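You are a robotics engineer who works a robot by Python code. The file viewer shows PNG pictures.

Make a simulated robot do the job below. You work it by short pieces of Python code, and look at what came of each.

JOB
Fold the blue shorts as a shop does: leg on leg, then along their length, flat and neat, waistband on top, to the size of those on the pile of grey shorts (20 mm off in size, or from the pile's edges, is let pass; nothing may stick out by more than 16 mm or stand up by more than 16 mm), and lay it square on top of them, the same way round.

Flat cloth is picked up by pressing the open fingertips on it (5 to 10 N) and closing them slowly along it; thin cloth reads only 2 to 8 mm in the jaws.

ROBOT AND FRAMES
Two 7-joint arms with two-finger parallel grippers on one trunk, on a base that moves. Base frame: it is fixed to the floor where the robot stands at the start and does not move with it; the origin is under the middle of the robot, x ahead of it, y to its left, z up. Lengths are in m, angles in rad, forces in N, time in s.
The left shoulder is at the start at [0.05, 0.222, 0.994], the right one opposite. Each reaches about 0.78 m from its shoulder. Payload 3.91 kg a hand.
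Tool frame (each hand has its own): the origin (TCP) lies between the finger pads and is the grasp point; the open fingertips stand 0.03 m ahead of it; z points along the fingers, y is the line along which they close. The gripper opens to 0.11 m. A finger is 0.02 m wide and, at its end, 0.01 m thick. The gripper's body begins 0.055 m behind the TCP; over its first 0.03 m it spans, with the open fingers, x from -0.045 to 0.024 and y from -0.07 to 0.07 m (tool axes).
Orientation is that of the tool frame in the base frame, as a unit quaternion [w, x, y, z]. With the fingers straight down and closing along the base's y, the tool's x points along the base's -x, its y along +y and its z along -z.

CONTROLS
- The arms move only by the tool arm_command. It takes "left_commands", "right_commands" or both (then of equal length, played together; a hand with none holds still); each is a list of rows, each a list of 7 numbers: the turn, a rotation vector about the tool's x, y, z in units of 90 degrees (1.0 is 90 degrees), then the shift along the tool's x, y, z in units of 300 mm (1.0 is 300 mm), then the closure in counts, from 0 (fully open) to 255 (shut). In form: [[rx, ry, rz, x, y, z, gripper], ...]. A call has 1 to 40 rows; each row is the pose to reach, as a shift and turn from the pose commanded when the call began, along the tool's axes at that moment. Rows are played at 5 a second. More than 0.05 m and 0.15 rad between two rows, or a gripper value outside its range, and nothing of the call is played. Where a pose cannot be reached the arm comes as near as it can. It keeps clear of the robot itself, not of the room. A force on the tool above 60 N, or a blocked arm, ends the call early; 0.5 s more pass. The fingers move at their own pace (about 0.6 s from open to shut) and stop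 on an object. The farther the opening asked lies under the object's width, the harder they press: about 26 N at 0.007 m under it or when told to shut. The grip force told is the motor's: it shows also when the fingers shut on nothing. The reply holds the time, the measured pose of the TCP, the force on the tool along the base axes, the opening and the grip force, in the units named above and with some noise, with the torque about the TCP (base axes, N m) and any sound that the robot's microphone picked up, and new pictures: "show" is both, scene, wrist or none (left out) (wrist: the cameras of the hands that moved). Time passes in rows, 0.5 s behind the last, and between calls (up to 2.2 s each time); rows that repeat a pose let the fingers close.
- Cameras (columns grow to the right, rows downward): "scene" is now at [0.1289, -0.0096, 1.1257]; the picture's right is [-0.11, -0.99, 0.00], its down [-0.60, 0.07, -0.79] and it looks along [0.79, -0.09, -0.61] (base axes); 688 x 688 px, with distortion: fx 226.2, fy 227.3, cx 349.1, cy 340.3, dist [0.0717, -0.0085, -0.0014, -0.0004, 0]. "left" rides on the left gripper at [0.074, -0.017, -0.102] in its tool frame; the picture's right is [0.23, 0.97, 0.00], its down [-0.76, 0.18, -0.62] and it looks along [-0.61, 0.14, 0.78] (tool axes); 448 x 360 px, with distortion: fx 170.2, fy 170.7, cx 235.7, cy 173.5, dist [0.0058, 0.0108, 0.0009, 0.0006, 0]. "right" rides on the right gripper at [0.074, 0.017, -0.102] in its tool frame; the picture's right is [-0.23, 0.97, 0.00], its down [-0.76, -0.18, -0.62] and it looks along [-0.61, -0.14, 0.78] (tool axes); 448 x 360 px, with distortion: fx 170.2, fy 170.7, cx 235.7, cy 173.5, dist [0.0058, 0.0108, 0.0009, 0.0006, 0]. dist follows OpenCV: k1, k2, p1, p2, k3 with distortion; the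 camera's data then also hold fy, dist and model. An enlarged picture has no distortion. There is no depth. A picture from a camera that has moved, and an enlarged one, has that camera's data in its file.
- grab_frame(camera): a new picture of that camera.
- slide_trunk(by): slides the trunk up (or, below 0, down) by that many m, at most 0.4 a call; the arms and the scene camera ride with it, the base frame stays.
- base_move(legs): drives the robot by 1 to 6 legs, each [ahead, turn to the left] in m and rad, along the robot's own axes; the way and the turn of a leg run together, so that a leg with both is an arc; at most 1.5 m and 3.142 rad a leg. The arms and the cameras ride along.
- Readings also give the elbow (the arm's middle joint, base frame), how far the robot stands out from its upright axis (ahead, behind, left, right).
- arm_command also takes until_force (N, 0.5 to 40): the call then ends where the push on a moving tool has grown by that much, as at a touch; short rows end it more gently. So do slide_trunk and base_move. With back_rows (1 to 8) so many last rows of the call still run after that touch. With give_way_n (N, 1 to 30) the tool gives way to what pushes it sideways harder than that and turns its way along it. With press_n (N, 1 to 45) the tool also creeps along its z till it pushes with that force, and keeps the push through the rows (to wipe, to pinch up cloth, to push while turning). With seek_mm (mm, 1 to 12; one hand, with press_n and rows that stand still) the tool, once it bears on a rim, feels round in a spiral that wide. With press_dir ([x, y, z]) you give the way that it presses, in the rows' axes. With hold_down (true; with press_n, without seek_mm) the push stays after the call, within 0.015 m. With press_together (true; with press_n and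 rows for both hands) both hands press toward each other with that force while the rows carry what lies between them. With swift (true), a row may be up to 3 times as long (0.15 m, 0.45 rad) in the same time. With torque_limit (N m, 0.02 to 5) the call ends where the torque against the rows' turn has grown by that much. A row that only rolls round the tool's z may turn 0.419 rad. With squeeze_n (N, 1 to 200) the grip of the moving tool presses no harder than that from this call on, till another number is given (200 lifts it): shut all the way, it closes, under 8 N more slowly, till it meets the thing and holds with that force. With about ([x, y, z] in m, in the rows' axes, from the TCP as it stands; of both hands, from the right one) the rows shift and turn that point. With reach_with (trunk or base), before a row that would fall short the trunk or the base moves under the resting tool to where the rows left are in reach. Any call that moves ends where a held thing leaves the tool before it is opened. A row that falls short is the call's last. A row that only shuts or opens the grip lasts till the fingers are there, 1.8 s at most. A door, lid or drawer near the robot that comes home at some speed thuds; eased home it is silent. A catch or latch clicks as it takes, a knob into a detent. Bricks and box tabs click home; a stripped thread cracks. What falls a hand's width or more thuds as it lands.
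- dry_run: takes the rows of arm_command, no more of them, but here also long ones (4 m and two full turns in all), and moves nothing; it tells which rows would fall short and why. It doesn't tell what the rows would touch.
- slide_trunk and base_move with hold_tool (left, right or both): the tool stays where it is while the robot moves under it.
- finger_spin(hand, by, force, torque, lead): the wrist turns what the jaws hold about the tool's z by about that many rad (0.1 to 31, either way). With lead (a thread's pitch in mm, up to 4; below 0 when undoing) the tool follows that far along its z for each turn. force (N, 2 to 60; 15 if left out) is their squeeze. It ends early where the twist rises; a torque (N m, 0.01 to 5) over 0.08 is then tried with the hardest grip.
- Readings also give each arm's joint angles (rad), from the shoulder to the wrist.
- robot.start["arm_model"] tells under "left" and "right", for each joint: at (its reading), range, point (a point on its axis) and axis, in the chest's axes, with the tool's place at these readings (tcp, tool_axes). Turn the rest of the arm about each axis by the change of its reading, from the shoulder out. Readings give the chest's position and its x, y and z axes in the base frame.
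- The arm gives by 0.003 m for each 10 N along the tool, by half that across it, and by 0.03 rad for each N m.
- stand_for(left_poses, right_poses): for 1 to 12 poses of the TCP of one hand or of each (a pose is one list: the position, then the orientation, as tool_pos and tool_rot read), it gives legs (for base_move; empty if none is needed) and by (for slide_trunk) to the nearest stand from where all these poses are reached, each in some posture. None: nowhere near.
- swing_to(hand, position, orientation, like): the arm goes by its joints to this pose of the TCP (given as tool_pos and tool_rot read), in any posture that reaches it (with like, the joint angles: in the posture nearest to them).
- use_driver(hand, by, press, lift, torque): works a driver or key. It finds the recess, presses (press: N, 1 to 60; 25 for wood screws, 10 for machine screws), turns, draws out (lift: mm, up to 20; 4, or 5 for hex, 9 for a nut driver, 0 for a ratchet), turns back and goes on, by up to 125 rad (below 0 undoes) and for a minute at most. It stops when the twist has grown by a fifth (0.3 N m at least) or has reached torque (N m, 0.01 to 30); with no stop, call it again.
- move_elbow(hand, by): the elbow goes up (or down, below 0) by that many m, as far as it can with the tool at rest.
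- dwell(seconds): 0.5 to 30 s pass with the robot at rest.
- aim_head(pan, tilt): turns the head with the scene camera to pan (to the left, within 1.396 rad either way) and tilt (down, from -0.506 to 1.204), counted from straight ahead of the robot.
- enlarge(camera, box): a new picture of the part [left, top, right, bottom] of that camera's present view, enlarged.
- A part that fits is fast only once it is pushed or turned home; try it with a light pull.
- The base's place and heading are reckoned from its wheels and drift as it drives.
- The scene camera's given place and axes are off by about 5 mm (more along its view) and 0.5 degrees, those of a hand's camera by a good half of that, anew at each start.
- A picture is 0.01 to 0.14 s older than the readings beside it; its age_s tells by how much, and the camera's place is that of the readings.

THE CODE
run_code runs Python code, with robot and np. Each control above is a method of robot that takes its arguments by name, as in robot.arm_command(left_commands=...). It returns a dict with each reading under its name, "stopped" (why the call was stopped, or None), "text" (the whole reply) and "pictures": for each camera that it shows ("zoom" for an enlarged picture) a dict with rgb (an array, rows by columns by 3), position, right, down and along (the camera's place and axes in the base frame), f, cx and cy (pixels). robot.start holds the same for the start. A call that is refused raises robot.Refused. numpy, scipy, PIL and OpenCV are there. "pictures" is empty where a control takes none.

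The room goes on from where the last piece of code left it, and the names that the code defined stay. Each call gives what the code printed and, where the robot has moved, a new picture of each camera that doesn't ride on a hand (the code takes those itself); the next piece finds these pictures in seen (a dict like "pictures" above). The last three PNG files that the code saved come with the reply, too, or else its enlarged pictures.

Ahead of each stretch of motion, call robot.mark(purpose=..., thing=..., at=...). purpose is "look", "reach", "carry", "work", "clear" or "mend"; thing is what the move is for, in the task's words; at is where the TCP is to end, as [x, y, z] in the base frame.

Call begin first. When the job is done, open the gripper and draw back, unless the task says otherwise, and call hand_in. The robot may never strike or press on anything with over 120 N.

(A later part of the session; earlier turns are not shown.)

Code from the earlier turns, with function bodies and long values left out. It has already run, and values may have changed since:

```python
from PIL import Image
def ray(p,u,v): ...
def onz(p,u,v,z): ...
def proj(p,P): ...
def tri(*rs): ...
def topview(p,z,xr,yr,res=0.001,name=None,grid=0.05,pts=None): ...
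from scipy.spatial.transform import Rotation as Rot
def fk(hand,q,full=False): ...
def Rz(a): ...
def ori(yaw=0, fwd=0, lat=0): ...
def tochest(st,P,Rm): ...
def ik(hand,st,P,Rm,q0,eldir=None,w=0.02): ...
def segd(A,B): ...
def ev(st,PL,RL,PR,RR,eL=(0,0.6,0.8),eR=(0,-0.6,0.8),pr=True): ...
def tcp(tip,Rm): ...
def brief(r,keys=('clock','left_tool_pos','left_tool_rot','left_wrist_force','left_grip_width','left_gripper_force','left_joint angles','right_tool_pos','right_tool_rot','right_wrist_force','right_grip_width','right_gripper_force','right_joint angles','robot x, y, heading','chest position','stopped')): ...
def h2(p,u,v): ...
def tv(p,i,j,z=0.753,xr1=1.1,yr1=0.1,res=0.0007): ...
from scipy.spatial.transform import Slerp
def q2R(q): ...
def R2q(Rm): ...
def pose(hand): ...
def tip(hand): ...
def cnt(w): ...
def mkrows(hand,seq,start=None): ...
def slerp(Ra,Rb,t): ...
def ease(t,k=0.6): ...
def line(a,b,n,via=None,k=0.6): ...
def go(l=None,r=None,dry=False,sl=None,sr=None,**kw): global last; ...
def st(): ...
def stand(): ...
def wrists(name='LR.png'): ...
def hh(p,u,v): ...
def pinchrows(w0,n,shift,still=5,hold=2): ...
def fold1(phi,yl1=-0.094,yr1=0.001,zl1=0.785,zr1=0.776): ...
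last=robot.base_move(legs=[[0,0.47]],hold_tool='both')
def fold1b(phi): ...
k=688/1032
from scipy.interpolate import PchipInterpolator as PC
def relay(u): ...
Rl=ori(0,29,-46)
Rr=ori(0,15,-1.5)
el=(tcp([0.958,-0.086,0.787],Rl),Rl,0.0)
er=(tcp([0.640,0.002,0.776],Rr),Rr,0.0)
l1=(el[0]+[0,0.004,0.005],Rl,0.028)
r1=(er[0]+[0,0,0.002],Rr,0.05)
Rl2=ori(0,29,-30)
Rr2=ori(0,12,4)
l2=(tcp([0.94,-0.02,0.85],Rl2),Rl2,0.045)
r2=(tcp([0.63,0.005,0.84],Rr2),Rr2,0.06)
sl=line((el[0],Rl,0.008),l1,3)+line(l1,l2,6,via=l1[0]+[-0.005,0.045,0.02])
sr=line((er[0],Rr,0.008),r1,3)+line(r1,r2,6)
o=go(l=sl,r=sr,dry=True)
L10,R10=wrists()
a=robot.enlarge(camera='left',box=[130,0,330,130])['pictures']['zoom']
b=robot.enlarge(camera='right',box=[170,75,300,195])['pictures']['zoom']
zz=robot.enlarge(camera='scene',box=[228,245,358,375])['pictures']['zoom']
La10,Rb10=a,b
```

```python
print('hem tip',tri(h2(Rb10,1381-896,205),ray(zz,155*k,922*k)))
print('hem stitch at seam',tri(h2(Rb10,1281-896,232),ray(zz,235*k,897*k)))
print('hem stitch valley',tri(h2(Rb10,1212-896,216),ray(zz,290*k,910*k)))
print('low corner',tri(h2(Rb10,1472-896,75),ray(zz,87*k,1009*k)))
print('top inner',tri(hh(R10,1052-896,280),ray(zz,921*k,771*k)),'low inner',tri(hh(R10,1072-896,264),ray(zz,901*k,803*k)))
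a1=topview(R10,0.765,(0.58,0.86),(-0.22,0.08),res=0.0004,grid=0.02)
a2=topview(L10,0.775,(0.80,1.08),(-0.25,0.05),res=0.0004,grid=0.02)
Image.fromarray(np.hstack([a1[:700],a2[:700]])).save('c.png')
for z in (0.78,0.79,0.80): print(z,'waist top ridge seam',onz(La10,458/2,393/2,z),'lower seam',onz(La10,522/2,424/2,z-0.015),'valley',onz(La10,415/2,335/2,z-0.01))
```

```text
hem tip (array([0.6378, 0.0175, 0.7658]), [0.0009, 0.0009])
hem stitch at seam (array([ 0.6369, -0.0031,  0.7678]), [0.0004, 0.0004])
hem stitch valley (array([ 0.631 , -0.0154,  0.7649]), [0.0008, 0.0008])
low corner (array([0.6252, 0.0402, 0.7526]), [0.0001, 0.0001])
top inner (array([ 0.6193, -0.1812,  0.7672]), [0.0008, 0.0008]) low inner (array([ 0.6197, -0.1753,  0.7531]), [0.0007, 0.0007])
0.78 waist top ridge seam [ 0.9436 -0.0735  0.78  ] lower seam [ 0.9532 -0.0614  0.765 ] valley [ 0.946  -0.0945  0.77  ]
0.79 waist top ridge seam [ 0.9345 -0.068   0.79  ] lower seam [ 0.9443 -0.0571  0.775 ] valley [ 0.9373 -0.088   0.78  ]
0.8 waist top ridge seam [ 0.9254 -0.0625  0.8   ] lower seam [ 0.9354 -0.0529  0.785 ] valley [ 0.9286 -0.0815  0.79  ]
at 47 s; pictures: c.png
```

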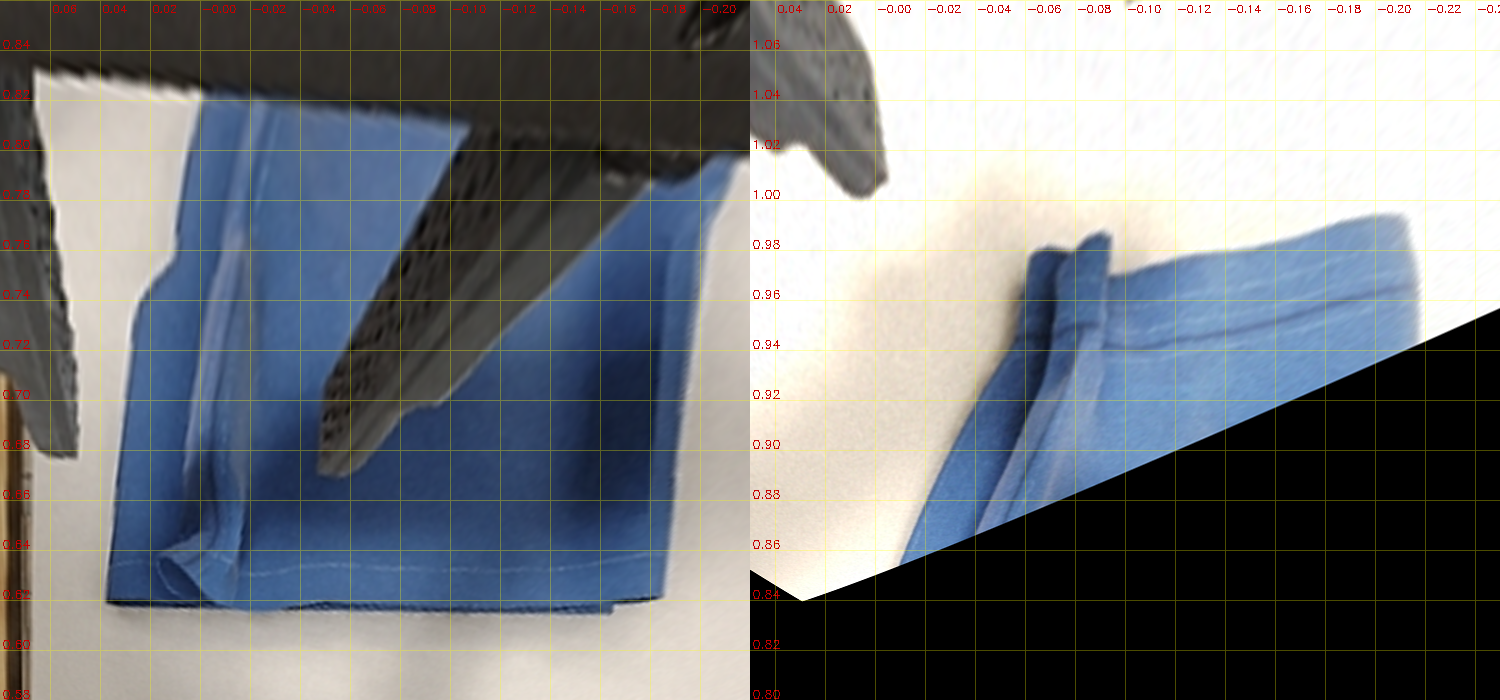

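```python
def curve(keys,ns):
    # keys: (tip position, R, width); ns: rows between keys; smooth through the keys
    T=np.concatenate([[0],np.cumsum(ns)]).astype(float)
    P=PC(T,np.array([k_[0] for k_ in keys],float));Wd=PC(T,[k_[2] for k_ in keys])
    Sl=Slerp(T,Rot.from_matrix(np.array([k_[1] for k_ in keys])))
    out=[]
    for t in range(1,int(T[-1])+1):
        Rm=Sl(float(t)).as_matrix();out.append((tcp(P(t),Rm),Rm,float(Wd(t))))
    return out
def cur(h,w=None): return (tip(h),pose(h)[1],last[h+'_grip_width'] if w is None else w)
def pad(s,n): return s+[s[-1]]*(n-len(s))
Rs1=ori(80,-16,0)
sl=curve([cur('left'),([0.907,-0.092,0.815],Rs1,0.10),([0.907,-0.092,0.786],Rs1,0.10),([0.907,-0.066,0.775],Rs1,0.10),([0.907,-0.045,0.7715],Rs1,0.10),([0.907,-0.022,0.771],Rs1,0.10),([0.89,-0.005,0.83],Rs1,0.10)],[13,2,3,3,3,4])
Rrest=ori(0,5,0)
sr=pad(curve([cur('right'),([0.62,-0.10,0.89],ori(0,8,2),0.06),([0.60,-0.36,0.92],Rrest,0.06)],[5,9]),len(sl))
o=go(l=sl,r=sr,dry=True)
if 'every row' in o['text']:
    robot.mark(purpose='work',thing='blue shorts, smooth the outer edge',at=list(map(float,sl[-1][0])))
    go(l=sl,r=sr);st()
    L11,R11=wrists()
    zz=robot.enlarge(camera='scene',box=[215,230,365,380])['pictures']['zoom']
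    Image.fromarray(zz['rgb']).resize((1032,1032),Image.LANCZOS).save('d.png')
```

```text
every row is in reach
left tip [ 0.8902 -0.0053  0.8301] F [0.1, 0.8, 0.5] w 0.0989 gf 0.1 q [1.58, 0.702, -1.716, 1.049, -1.239, 1.332, -1.134] el [0.663, 0.214, 1.074]
right tip [ 0.5994 -0.3596  0.9203] F [1.4, 0.8, -1.1] w 0.06 gf 0.0 q [1.84, 0.831, -1.665, 2.004, -1.431, 1.534, -2.29] el [0.375, -0.562, 1.13]
t 53.3 base [0.2623, -0.0774, -0.314] chest [0.2631, -0.0748, 1.0741] stopped None
at 53 s; pictures: scene, LR.png, d.png
```

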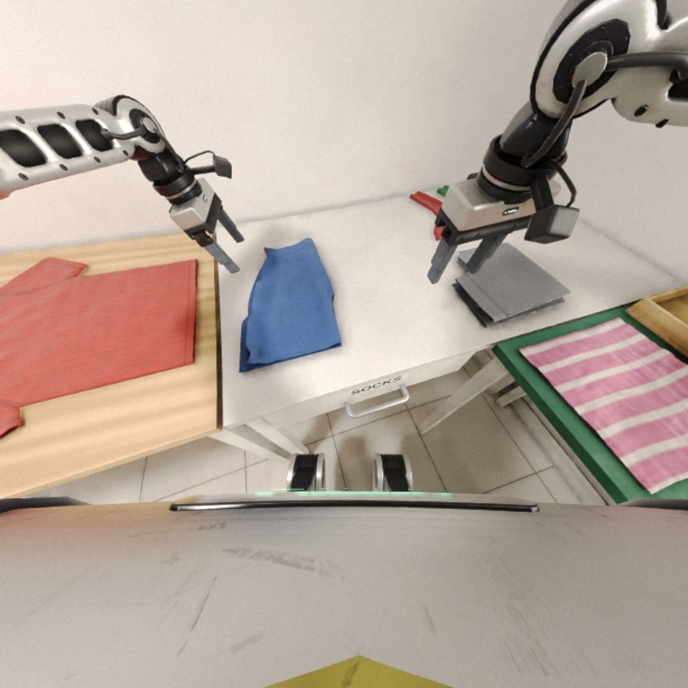

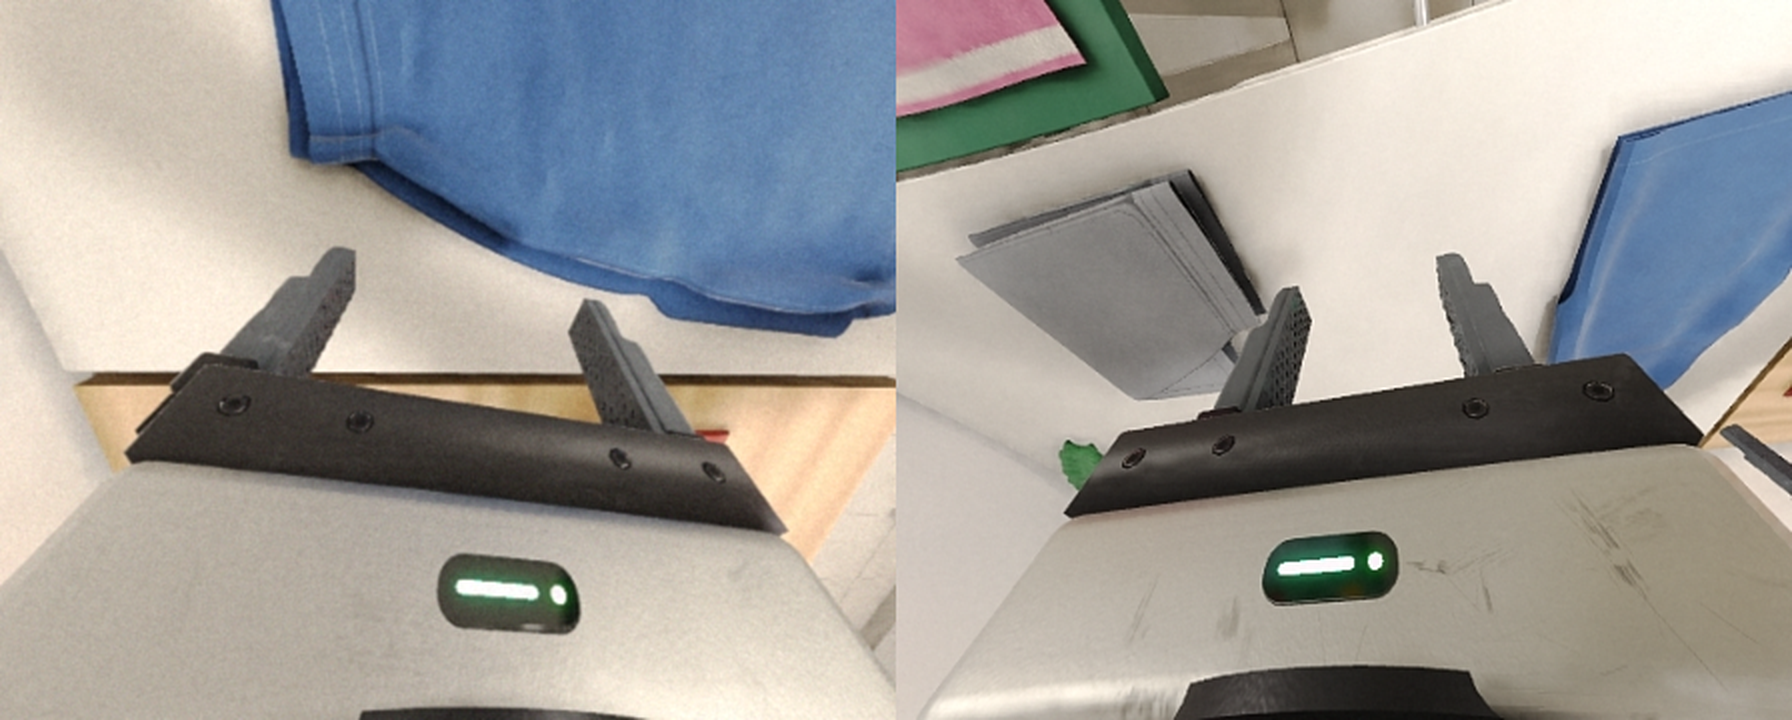

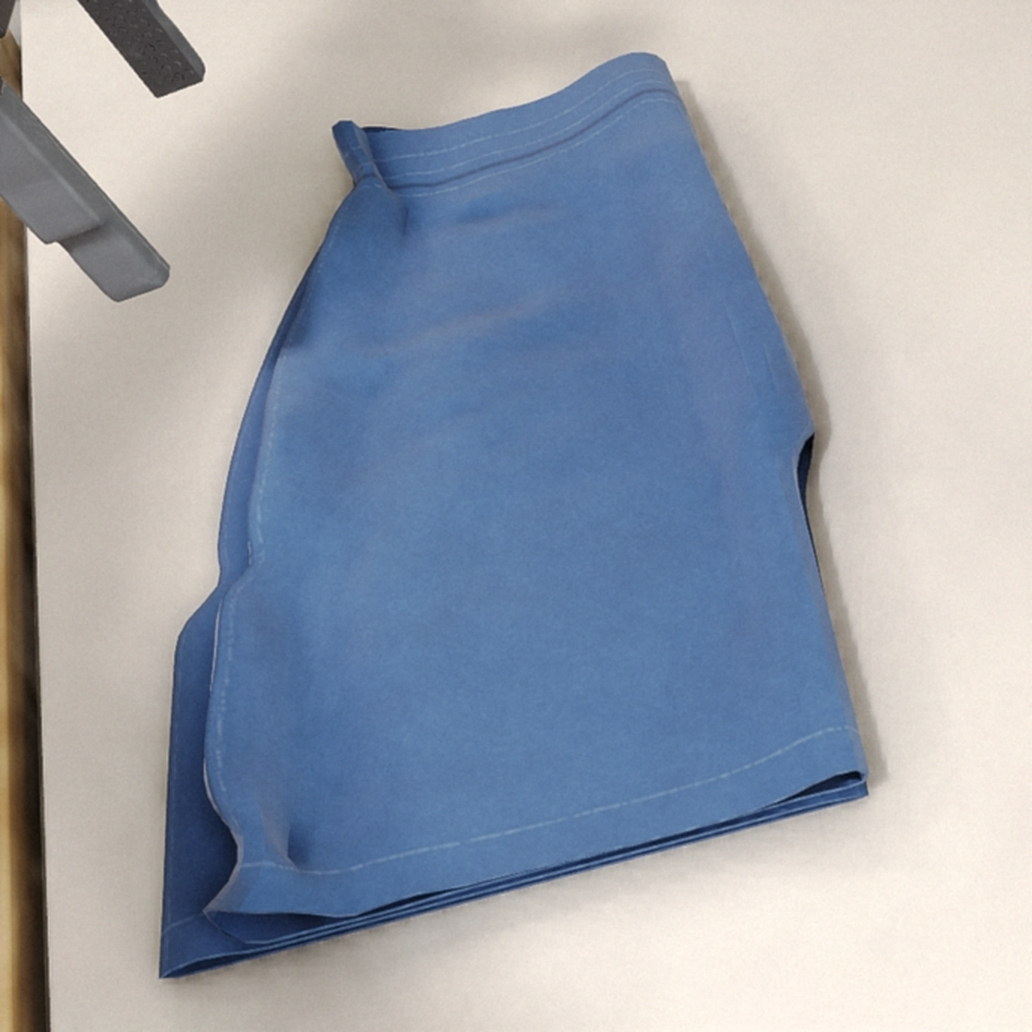

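```python
La11=robot.enlarge(camera='left',box=[125,20,245,116])['pictures']['zoom']
Lb11=robot.enlarge(camera='left',box=[288,80,448,208])['pictures']['zoom']
Image.fromarray(np.hstack([La11['rgb'],Lb11['rgb']])).resize((1792,720),Image.LANCZOS).save('c.png')
z1=robot.enlarge(camera='scene',box=[250,228,325,303])['pictures']['zoom']
Image.fromarray(z1['rgb']).save('e.png')
_=topview(zz,0.767,(0.58,1.04),(-0.25,0.08),res=0.0005,name='top1.png',grid=0.02)
```

```text
at 53 s; pictures: c.png, e.png, top1.png
```

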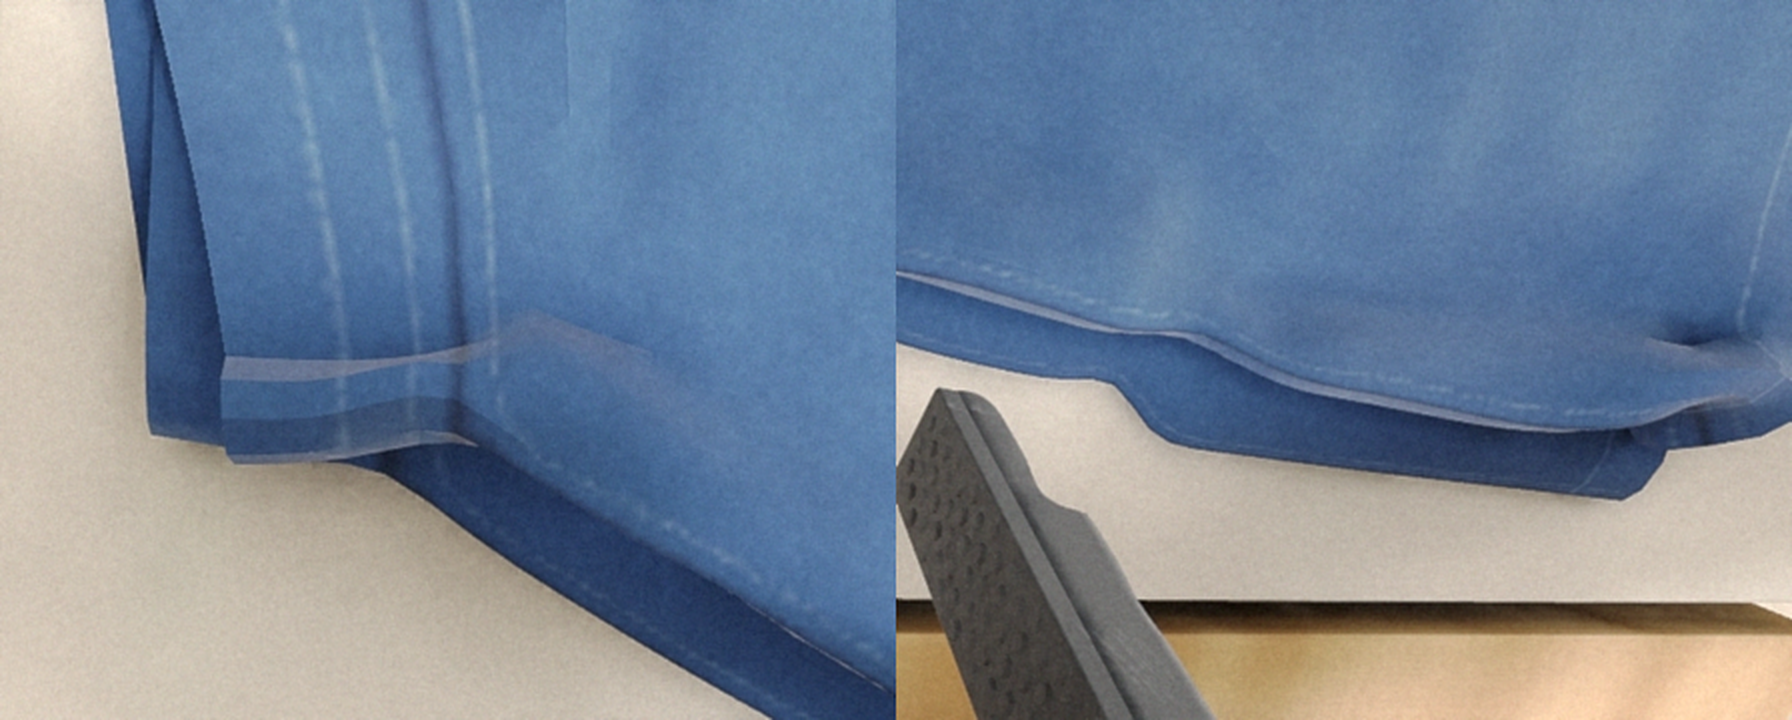

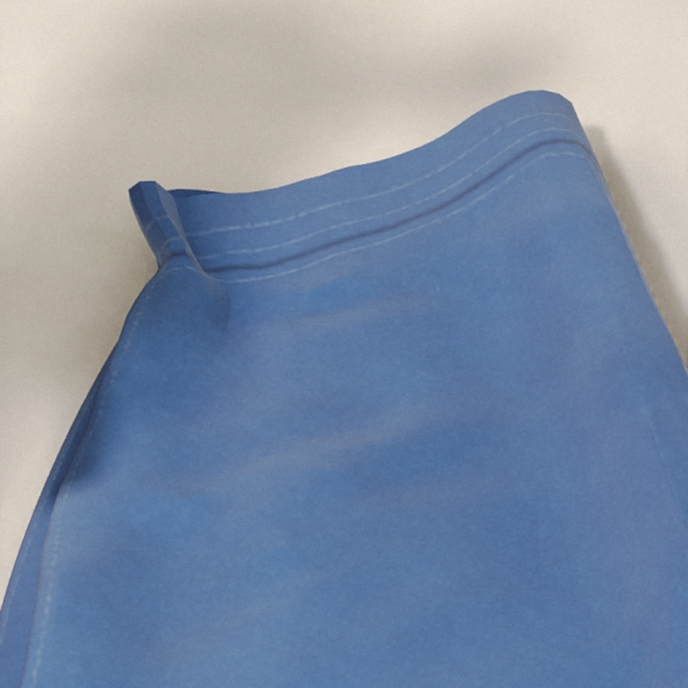

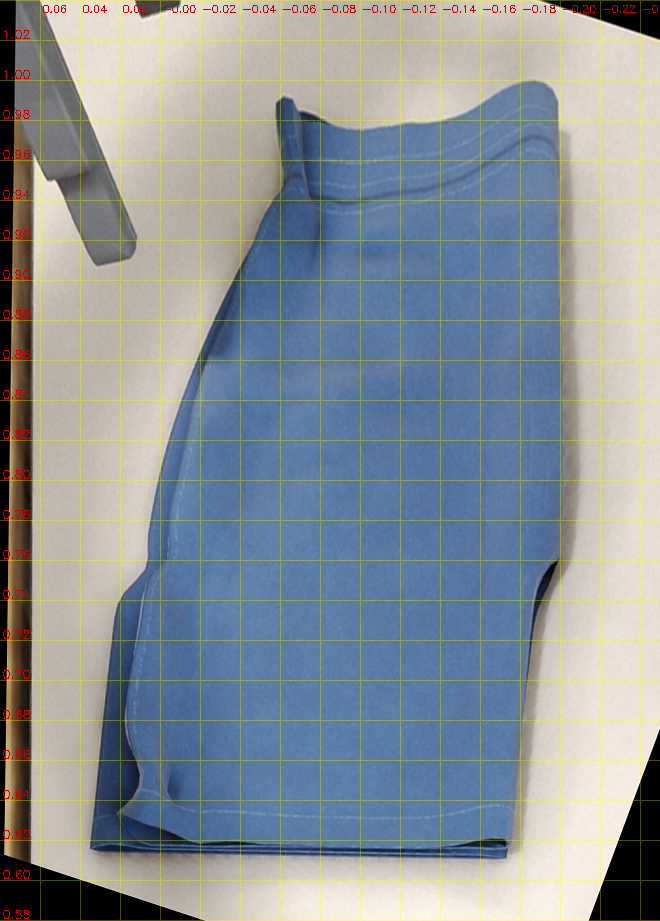

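```python
print('waist ridge top',tri(ray(z1,141,181),h2(La11,222,418)))
print('waist seam ridge',tri(ray(z1,168,259),h2(La11,460,398)))
print('waist valley seam',tri(ray(z1,240,268),h2(La11,455,200)))
print('hip notch top',tri(ray(zz,252*k,563*k),h2(Lb11,1185-896,335)))
print('hip notch low',tri(ray(zz,218*k,585*k),h2(Lb11,1112-896,380)))
print('hem valley',tri(ray(zz,292*k,868*k),h2(Lb11,1744-896,330)))
print('hem ridge stitch',tri(ray(zz,240*k,868*k),h2(Lb11,1782-896,380)))
Rs2=ori(88,-16,0)
sl=curve([cur('left'),([0.74,-0.035,0.825],Rs2,0.085),([0.685,-0.032,0.790],Rs2,0.078),([0.685,-0.008,0.777],Rs2,0.078),([0.685,0.014,0.770],Rs2,0.078),([0.685,0.040,0.769],Rs2,0.078),([0.70,0.050,0.83],Rs2,0.078)],[5,4,3,3,3,4])
o=go(l=sl,dry=True)
if 'every row' in o['text']:
    robot.mark(purpose='work',thing='blue shorts, smooth the outer edge',at=list(map(float,sl[-1][0])))
    go(l=sl);st()
    L12=robot.grab_frame(camera='left')['pictures']['left'];Image.fromarray(L12['rgb']).resize((896,720),Image.LANCZOS).save('a.png')
    zz=robot.enlarge(camera='scene',box=[215,230,365,380])['pictures']['zoom']
    Image.fromarray(zz['rgb']).resize((1032,1032),Image.LANCZOS).save('d.png')
```

```text
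waist ridge top (array([ 0.9692, -0.0625,  0.7812]), [0.0014, 0.0014])
waist seam ridge (array([ 0.9391, -0.0659,  0.7751]), [0.0002, 0.0002])
waist valley seam (array([ 0.9388, -0.0873,  0.7685]), [0.0022, 0.0022])
hip notch top (array([ 0.7584, -0.004 ,  0.7705]), [0.0012, 0.0012])
hip notch low (array([0.7647, 0.0105, 0.7574]), [0.0005, 0.0005])
hem valley (array([ 0.6322, -0.0082,  0.7783]), [0.0008, 0.0008])
hem ridge stitch (array([0.6301, 0.0019, 0.7882]), [0.002, 0.002])
every row is in reach
left tip [0.7001 0.0491 0.8303] F [-0.1, -1.5, 1.2] w 0.0789 gf 0.1 q [1.674, 1.302, -1.812, 2.103, -1.475, 1.189, -0.518] el [0.56, 0.358, 1.082]
right tip [ 0.5995 -0.3595  0.9204] F [1.1, 0.1, -1.6] w 0.06 gf 0.0 q [1.836, 0.831, -1.667, 2.005, -1.436, 1.529, -2.29] el [0.375, -0.562, 1.131]
t 58.3 base [0.2623, -0.0774, -0.314] chest [0.263, -0.0747, 1.0763] stopped None
at 58 s; pictures: scene, a.png, d.png
```

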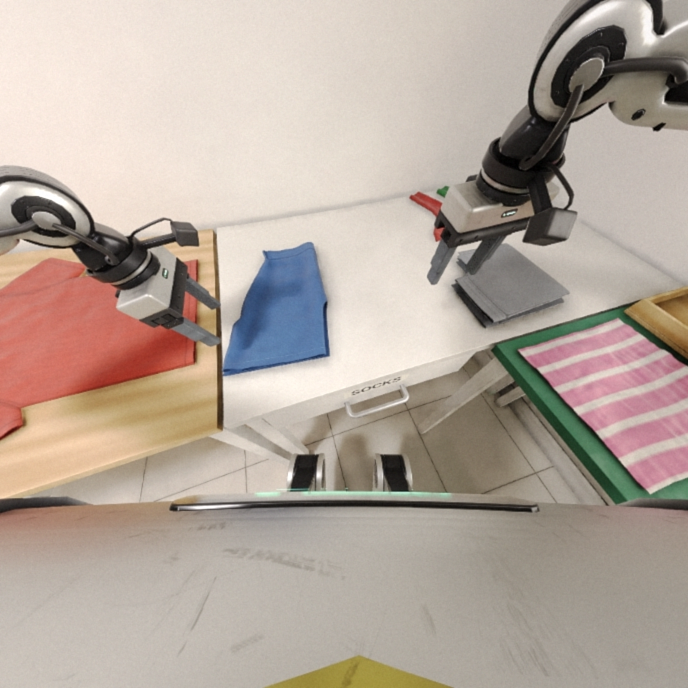

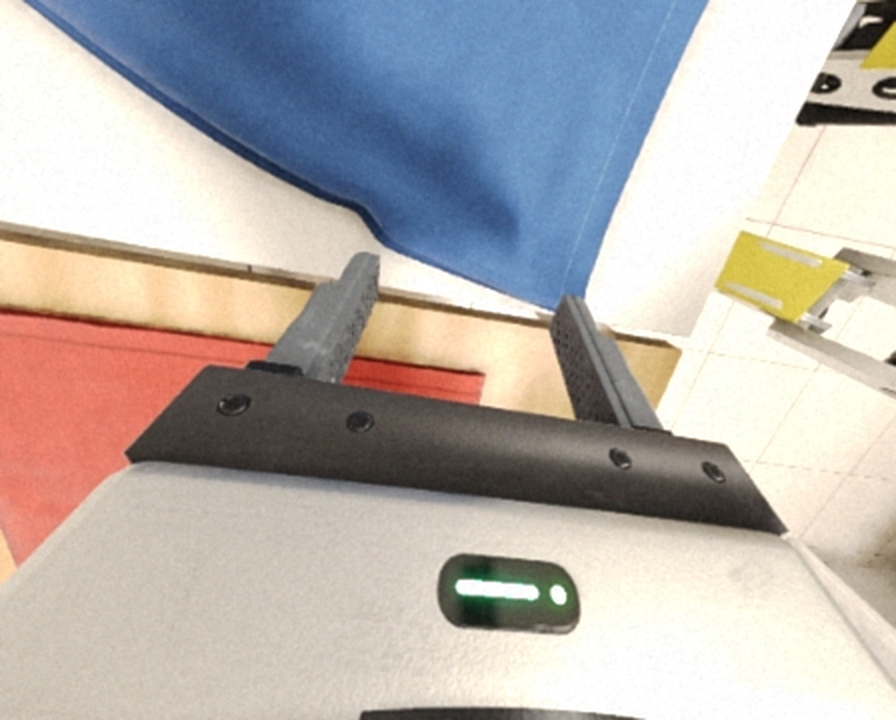

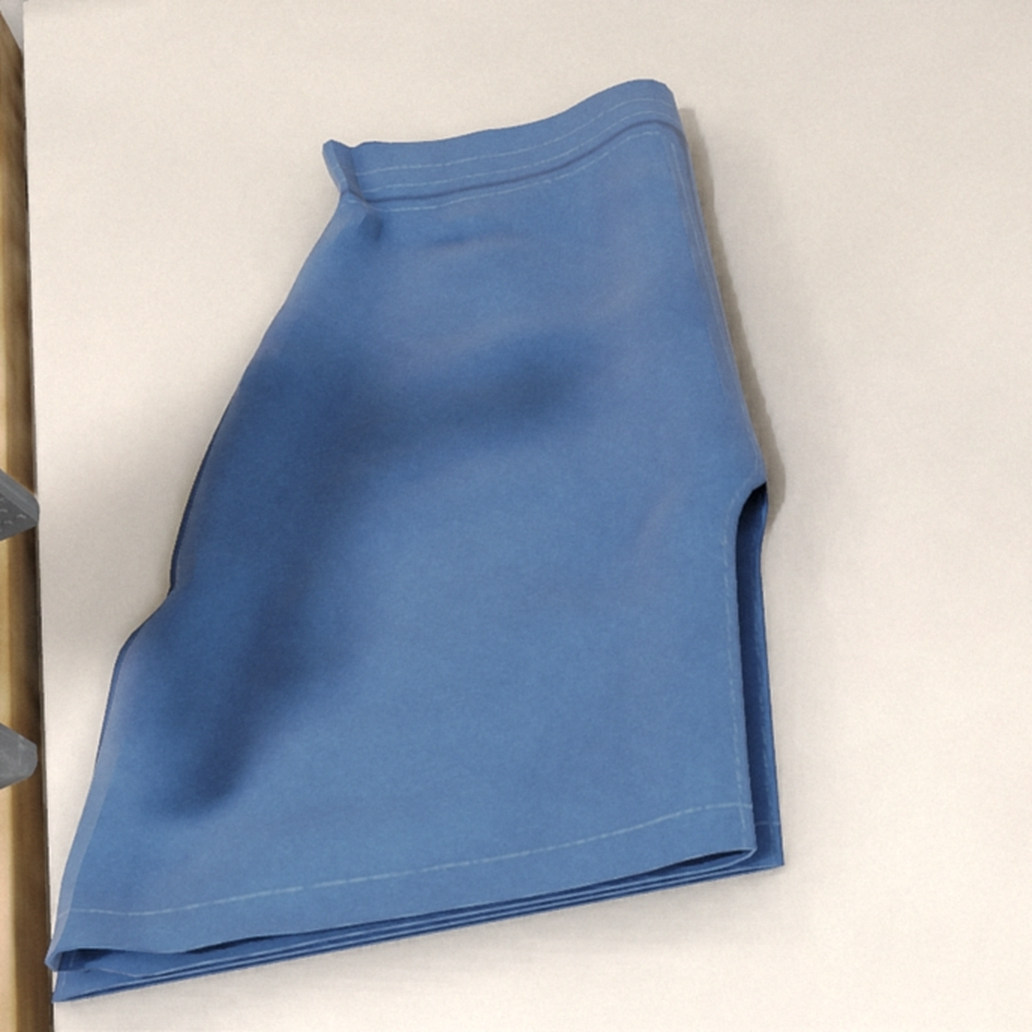

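```python
zz12=zz
_=topview(zz,0.767,(0.56,1.04),(-0.25,0.10),res=0.0005,name='top1.png',grid=0.02)
z1=robot.enlarge(camera='scene',box=[250,228,325,303])['pictures']['zoom']
Image.fromarray(z1['rgb']).save('e.png')
```

```text
at 58 s; pictures: top1.png, e.png
```

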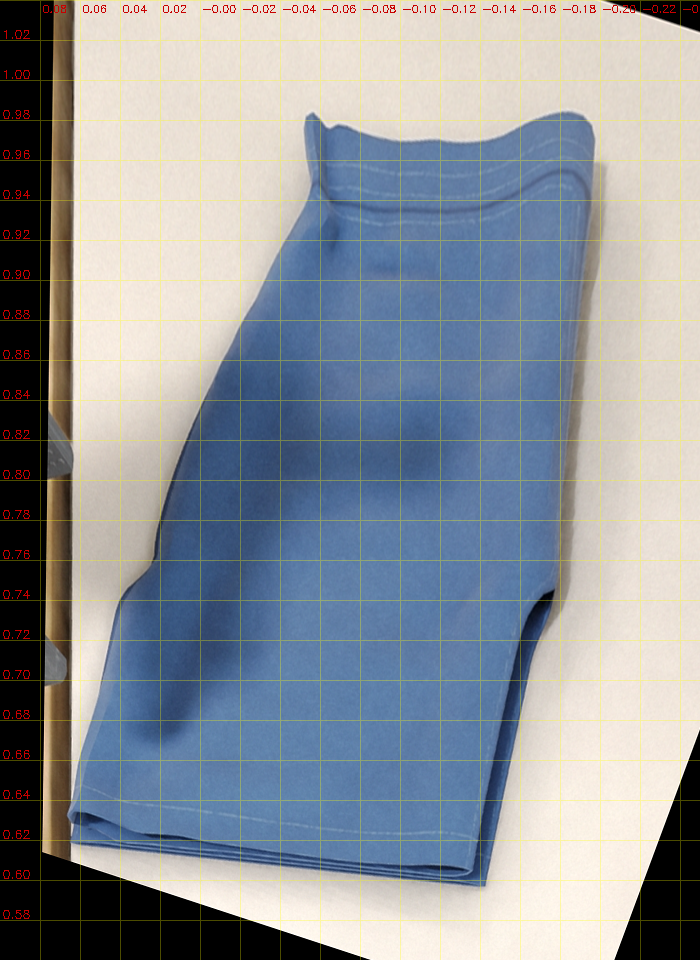

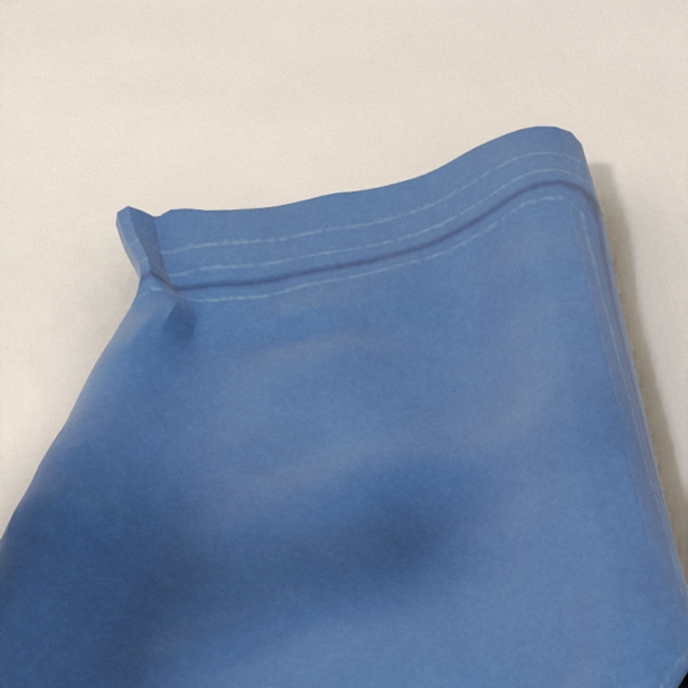

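```python
robot.mark(purpose='reach',thing='blue shorts, waistband',at=[0.96,-0.12,0.84])
last=robot.base_move(legs=[[0,-0.58]])
st()
zz=robot.enlarge(camera='scene',box=[60,230,310,480])['pictures']['zoom']
_=topview(zz,0.767,(0.56,1.04),(-0.25,0.10),res=0.0005,name='top1.png',grid=0.02)
ya=-5.7;av=np.array([np.cos(np.radians(ya)),np.sin(np.radians(ya)),0]);bv=np.array([-av[1],av[0],0])
def oriA(tilt,yaw=None):
    # closing axis along the shorts' length; tilt>0: fingers point away from the robot (along +av)
    y_=ya if yaw is None else yaw
    b_=np.array([-np.sin(np.radians(y_)),np.cos(np.radians(y_)),0])
    return Rot.from_rotvec(-np.radians(tilt)*b_).as_matrix()@ori(90+y_,0,0)
Rp=oriA(-9);print(Rp)
sl=curve([cur('left'),([0.87,-0.14,0.84],slerp(pose('left')[1],Rp,0.7),0.06),([0.962,-0.12,0.815],Rp,0.05)],[6,5])
o=go(l=sl+[(tcp([0.965,-0.12,0.76],Rp),Rp,0.05)],dry=True)
```

```text
left tip [ 0.6939 -0.2146  0.8298] F [-0.4, -1.2, 0.1] w 0.0789 gf 0.0 q [1.672, 1.306, -1.812, 2.114, -1.485, 1.183, -0.511] el [0.751, 0.121, 1.081]
right tip [ 0.3843 -0.4985  0.9206] F [1.7, -0.4, -2.2] w 0.06 gf 0.1 q [1.836, 0.831, -1.667, 2.005, -1.436, 1.531, -2.29] el [0.085, -0.542, 1.131]
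t 60.4 base [0.2649, -0.0715, -0.903] chest [0.2631, -0.0746, 1.0763] stopped None
[[-0.0993 -0.9828 -0.1557]
 [-0.9951  0.0981  0.0155]
 [ 0.      0.1564 -0.9877]]
every row is in reach
at 60 s; pictures: scene, top1.png
```

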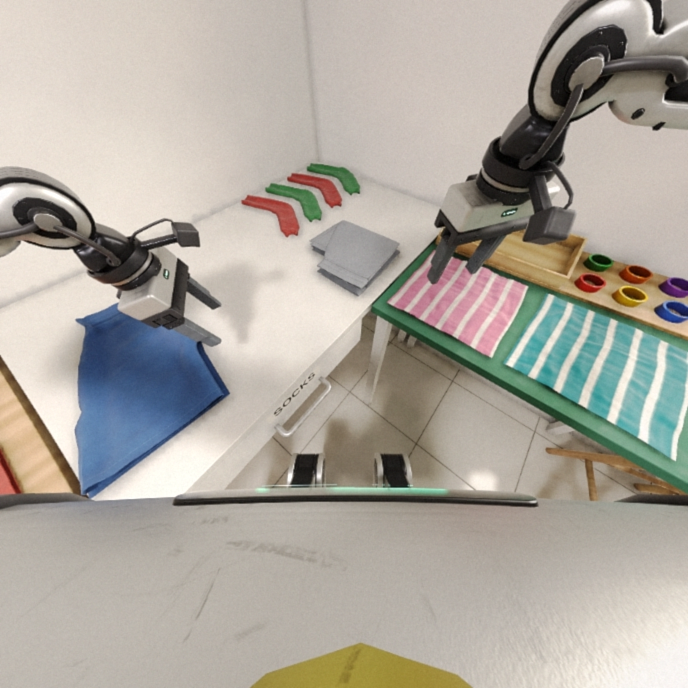

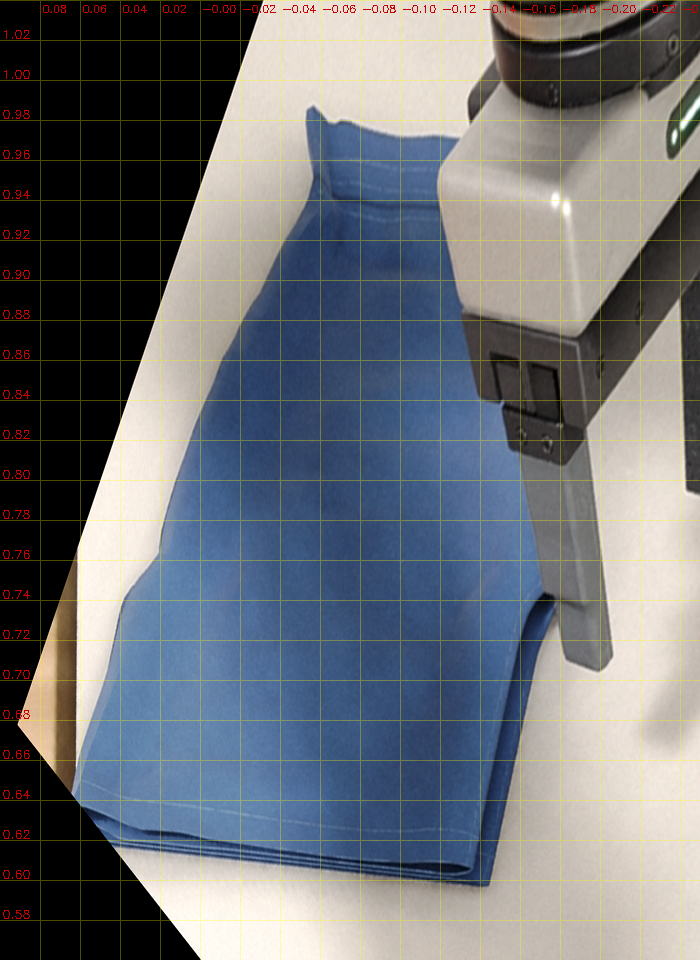

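```python
go(l=sl);st()
L13=robot.grab_frame(camera='left')['pictures']['left']
La13=robot.enlarge(camera='left',box=[130,0,370,192])['pictures']['zoom']
Image.fromarray(La13['rgb']).resize((896,720),Image.LANCZOS).save('a.png')
_=topview(La13,0.764,(0.88,1.04),(-0.22,-0.02),res=0.00025,name='top1.png',grid=0.02)
```

```text
left tip [ 0.9612 -0.1198  0.8155] F [0.1, -0.4, -0.6] w 0.0519 gf 0.0 q [1.604, 1.052, -1.833, 0.867, -1.316, 1.532, -0.974] el [0.766, 0.047, 1.077]
right tip [ 0.3839 -0.4987  0.9206] F [1.3, 0.2, -0.3] w 0.06 gf 0.1 q [1.834, 0.831, -1.667, 2.005, -1.438, 1.529, -2.29] el [0.085, -0.542, 1.131]
t 63.1 base [0.2649, -0.0715, -0.903] chest [0.2629, -0.0746, 1.0767] stopped None
at 63 s; pictures: scene, a.png, top1.png
```

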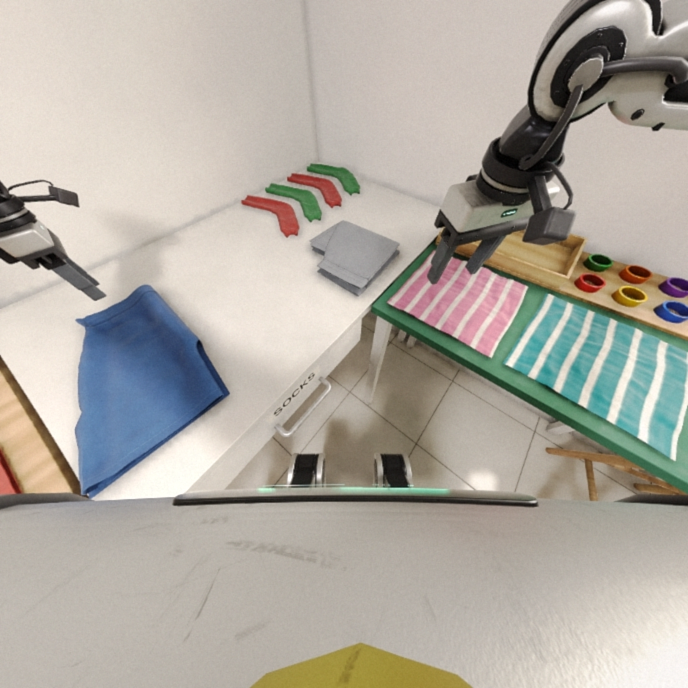

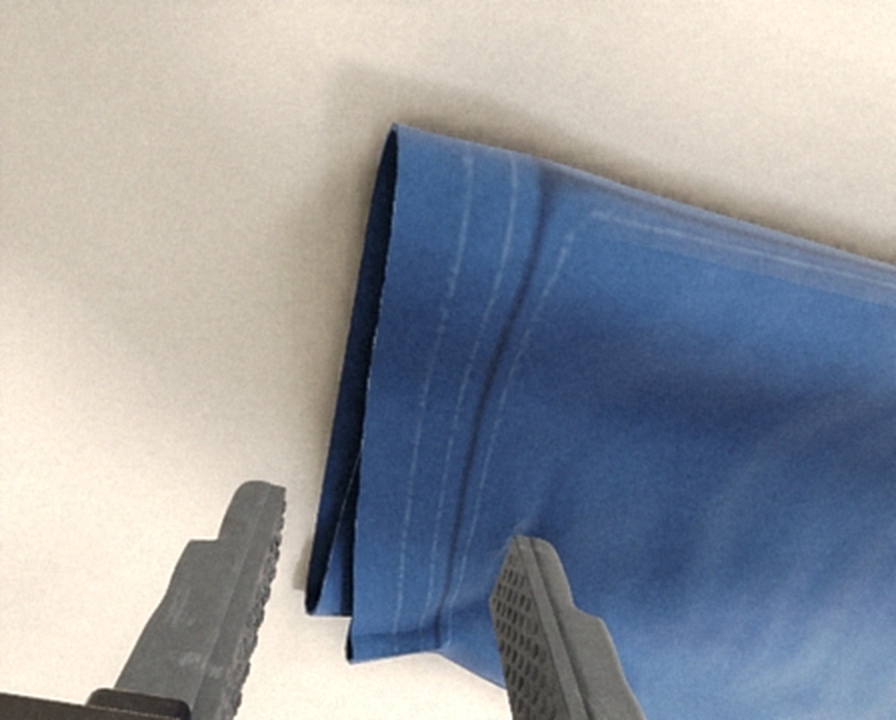

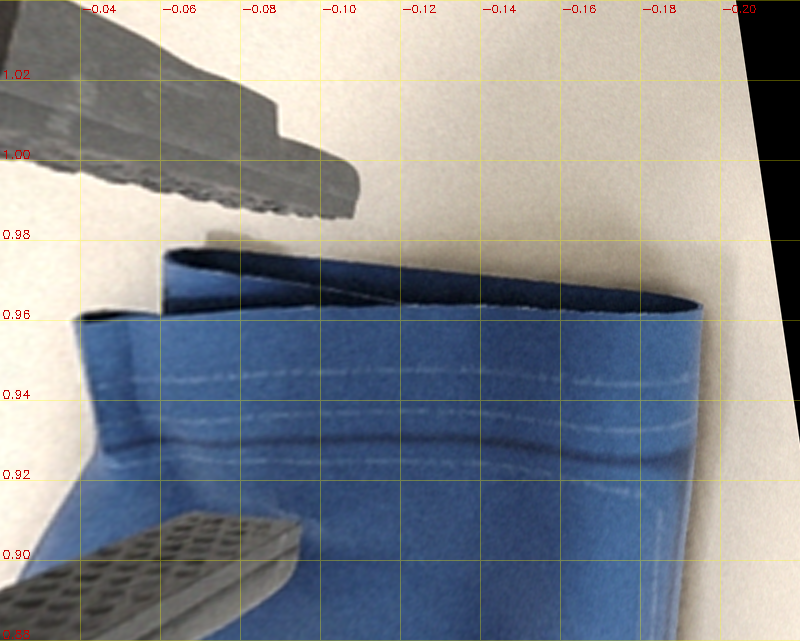

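```python
def edgepose(N,tilt,w,yaw=None,sgn=1):
    Rm=oriA(tilt,yaw);t=np.array(N)-sgn*Rm[:,1]*w/2
    return (tcp(t,Rm),Rm,w)
N=np.array([0.9295,-0.1175,0.769])
g0=edgepose(N,-8,0.052)
robot.mark(purpose='reach',thing='blue shorts, waistband',at=list(map(float,g0[0])))
go(l=line((*pose('left'),0.052),g0,4));st()
ws=np.linspace(0.052,0,11)[1:]
sq=[g0]*4+[edgepose(N+[0.002*(1-w/0.052),0,0],-np.interp(w,[0,0.025,0.038,0.052],[15,15,11,8]),w) for w in ws]
sq+=[sq[-1]]*2
robot.mark(purpose='work',thing='blue shorts, pinch the waistband',at=list(map(float,sq[-1][0])))
go(l=sq,sl=(g0[0],g0[1]),press_n=7);st()
La14=robot.enlarge(camera='left',box=[150,40,330,184])['pictures']['zoom']
Image.fromarray(La14['rgb']).resize((896,720),Image.LANCZOS).save('a.png')
z1=robot.enlarge(camera='scene',box=[60,250,180,370])['pictures']['zoom']
Image.fromarray(z1['rgb']).save('e.png')
```

```text
left tip [ 0.9554 -0.1204  0.7653] F [-1.0, 0.5, -1.7] w 0.0519 gf 0.0 q [1.494, 1.051, -1.834, 0.894, -1.309, 1.407, -0.958] el [0.7659, 0.047, 1.059]
right tip [ 0.3839 -0.4988  0.9205] F [1.3, 0.1, -0.3] w 0.06 gf 0.0 q [1.834, 0.831, -1.667, 2.005, -1.438, 1.529, -2.29] el [0.085, -0.542, 1.131]
t 64.3 base [0.2649, -0.0715, -0.903] chest [0.263, -0.0747, 1.0767] stopped None
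left tip [ 0.9312 -0.1181  0.7656] F [1.5, -1.6, 5.7] w 0.0072 gf 7.6 q [1.471, 1.038, -1.815, 0.869, -1.244, 1.501, -0.981] el [0.766, 0.044, 1.055]
right tip [ 0.3836 -0.4988  0.9206] F [1.0, 0.5, 0.0] w 0.06 gf 0.1 q [1.834, 0.831, -1.667, 2.005, -1.438, 1.529, -2.29] el [0.085, -0.542, 1.131]
t 67.7 base [0.2649, -0.0715, -0.903] chest [0.2626, -0.0748, 1.0767] stopped None
at 68 s; pictures: scene, a.png, e.png
```

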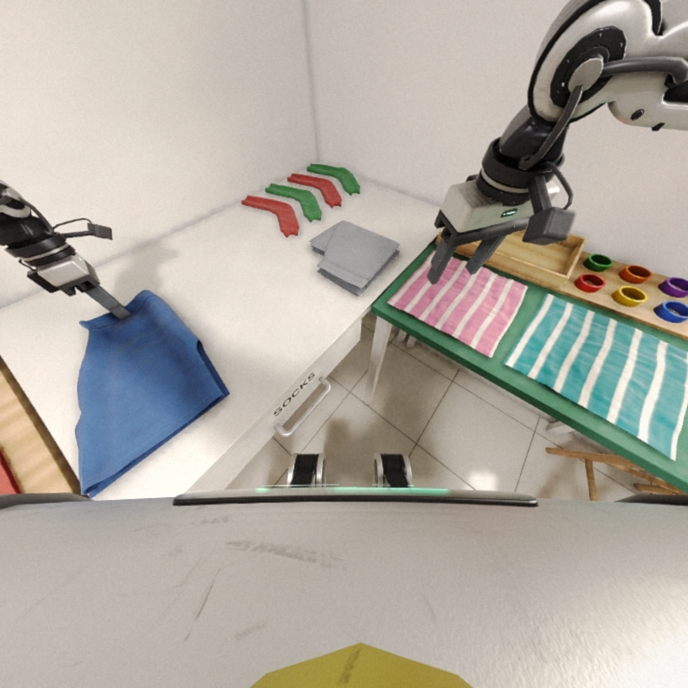

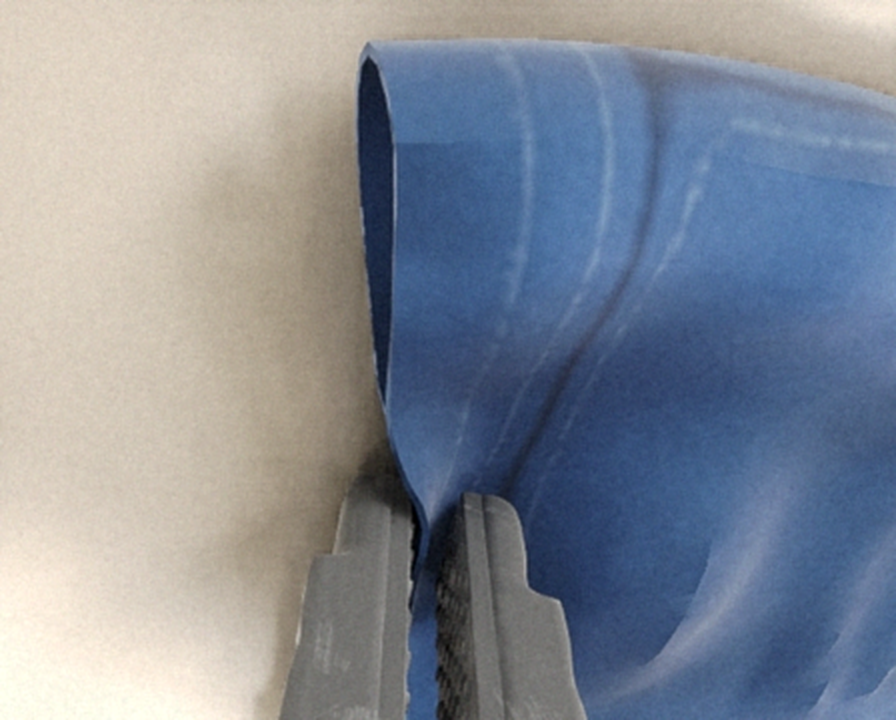

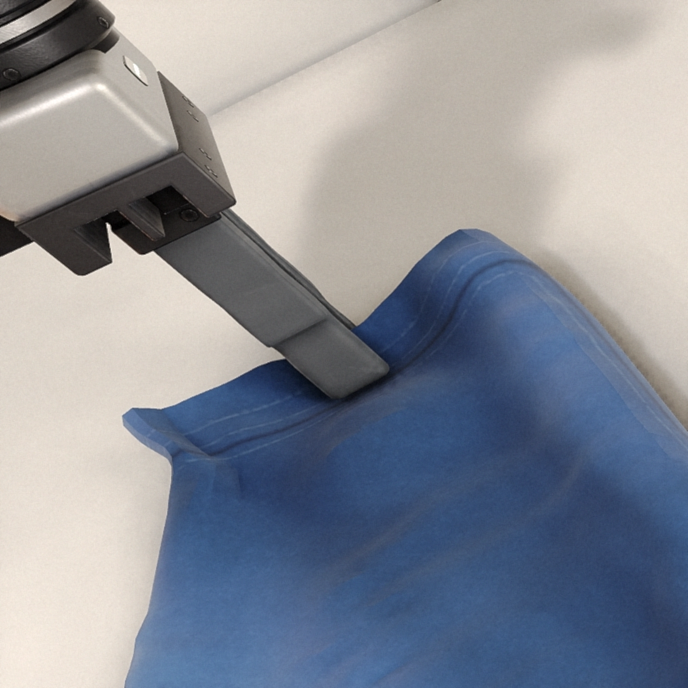

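```python
t0=tip('left')
def ax(s,z,lat=0.0): 
    p=t0+(s-t0[0])/av[0]*av+lat*bv;return np.array([p[0],p[1],z])
ql=np.array(last['left_joint angles'])
for stn in ((0.17,-0.02,-15),(0.16,0.0,-20)):
  for s,z,tl_ in ((0.775,0.925,25),(0.68,0.88,42),(0.585,0.785,60),(0.585,0.785,50),(0.53,0.80,60)):
    Rm=oriA(tl_);q,e,W=ik('left',(stn[0],stn[1],np.radians(stn[2]),1.076),tcp(ax(s,z),Rm),Rm,ql,(0,0.9,0.3),0.005)
    print(stn,s,tl_,round(e,4),np.round(q,2),'elbow',W[1],'wrist',W[2])
sl=curve([cur('left',0.0),(ax(0.922,0.80),oriA(-13),0.0),(ax(0.87,0.875),oriA(2),0.0),(ax(0.79,0.922),oriA(22),0.0)],[3,4,5])
o=go(l=sl,dry=True)
if 'every row' in o['text']:
    robot.mark(purpose='work',thing='blue shorts, fold along the length',at=list(map(float,sl[-1][0])))
    go(l=sl);st()
    La15=robot.grab_frame(camera='left')['pictures']['left']
    Image.fromarray(La15['rgb']).resize((896,720),Image.LANCZOS).save('a.png')
    z1=robot.enlarge(camera='scene',box=[0,220,280,500])['pictures']['zoom']
    Image.fromarray(z1['rgb']).save('e.png')
```

```text
(0.17, -0.02, -15) 0.775 25 0.0 [ 1.85  0.28 -1.85  1.28 -1.66  1.28 -0.37] elbow [0.5644 0.1689 1.1501] wrist [ 0.6825 -0.0932  1.1244]
(0.17, -0.02, -15) 0.68 42 0.0 [ 1.71  0.39 -1.83  1.92 -2.25  1.46  0.24] elbow [0.5715 0.1998 1.1107] wrist [ 0.5336 -0.0784  1.0435]
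(0.17, -0.02, -15) 0.585 60 0.0 [ 1.42  0.15 -2.15  2.09 -2.81  1.87  0.73] elbow [0.5648 0.1325 1.0208] wrist [ 0.3955 -0.0646  0.8951]
(0.17, -0.02, -15) 0.585 50 0.0 [ 1.26  0.3  -1.87  2.11 -2.81  1.82  0.45] elbow [0.5587 0.1788 0.9815] wrist [ 0.4173 -0.0668  0.9265]
(0.17, -0.02, -15) 0.53 60 0.0 [ 1.57 -0.09 -2.25  2.21 -2.54  1.96  1.05] elbow [0.5504 0.0658 1.0639] wrist [ 0.3405 -0.0591  0.9101]
(0.16, 0.0, -20) 0.775 25 0.0 [ 1.85  0.34 -1.86  1.28 -1.68  1.3  -0.35] elbow [0.5716 0.1721 1.1487] wrist [ 0.6825 -0.0932  1.1244]
(0.16, 0.0, -20) 0.68 42 0.0 [ 1.71  0.43 -1.84  1.91 -2.24  1.48  0.26] elbow [0.5791 0.1986 1.1106] wrist [ 0.5336 -0.0784  1.0435]
(0.16, 0.0, -20) 0.585 60 0.0 [ 1.39  0.2  -2.1   2.07 -2.81  1.89  0.72] elbow [0.5687 0.1336 1.0133] wrist [ 0.3955 -0.0646  0.8951]
(0.16, 0.0, -20) 0.585 50 0.0 [ 1.28  0.33 -1.87  2.09 -2.77  1.83  0.49] elbow [0.5672 0.1722 0.9878] wrist [ 0.4173 -0.0668  0.9265]
(0.16, 0.0, -20) 0.53 60 0.0 [ 1.58 -0.05 -2.24  2.18 -2.5   1.96  1.07] elbow [0.5514 0.0621 1.0654] wrist [ 0.3405 -0.0591  0.9101]
every row is in reach
left tip [ 0.7902 -0.1038  0.9198] F [-0.7, 0.4, -1.3] w 0.0058 gf 3.9 q [1.836, 1.567, -1.642, 2.318, -1.824, 1.698, -0.051] el [0.716, 0.19, 1.081]
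right tip [ 0.384  -0.4987  0.9205] F [0.3, 1.2, -1.4] w 0.06 gf 0.0 q [1.834, 0.831, -1.667, 2.005, -1.438, 1.529, -2.29] el [0.085, -0.542, 1.131]
t 70.6 base [0.2649, -0.0715, -0.903] chest [0.2632, -0.0748, 1.0767] stopped None
at 71 s; pictures: scene, a.png, e.png
```

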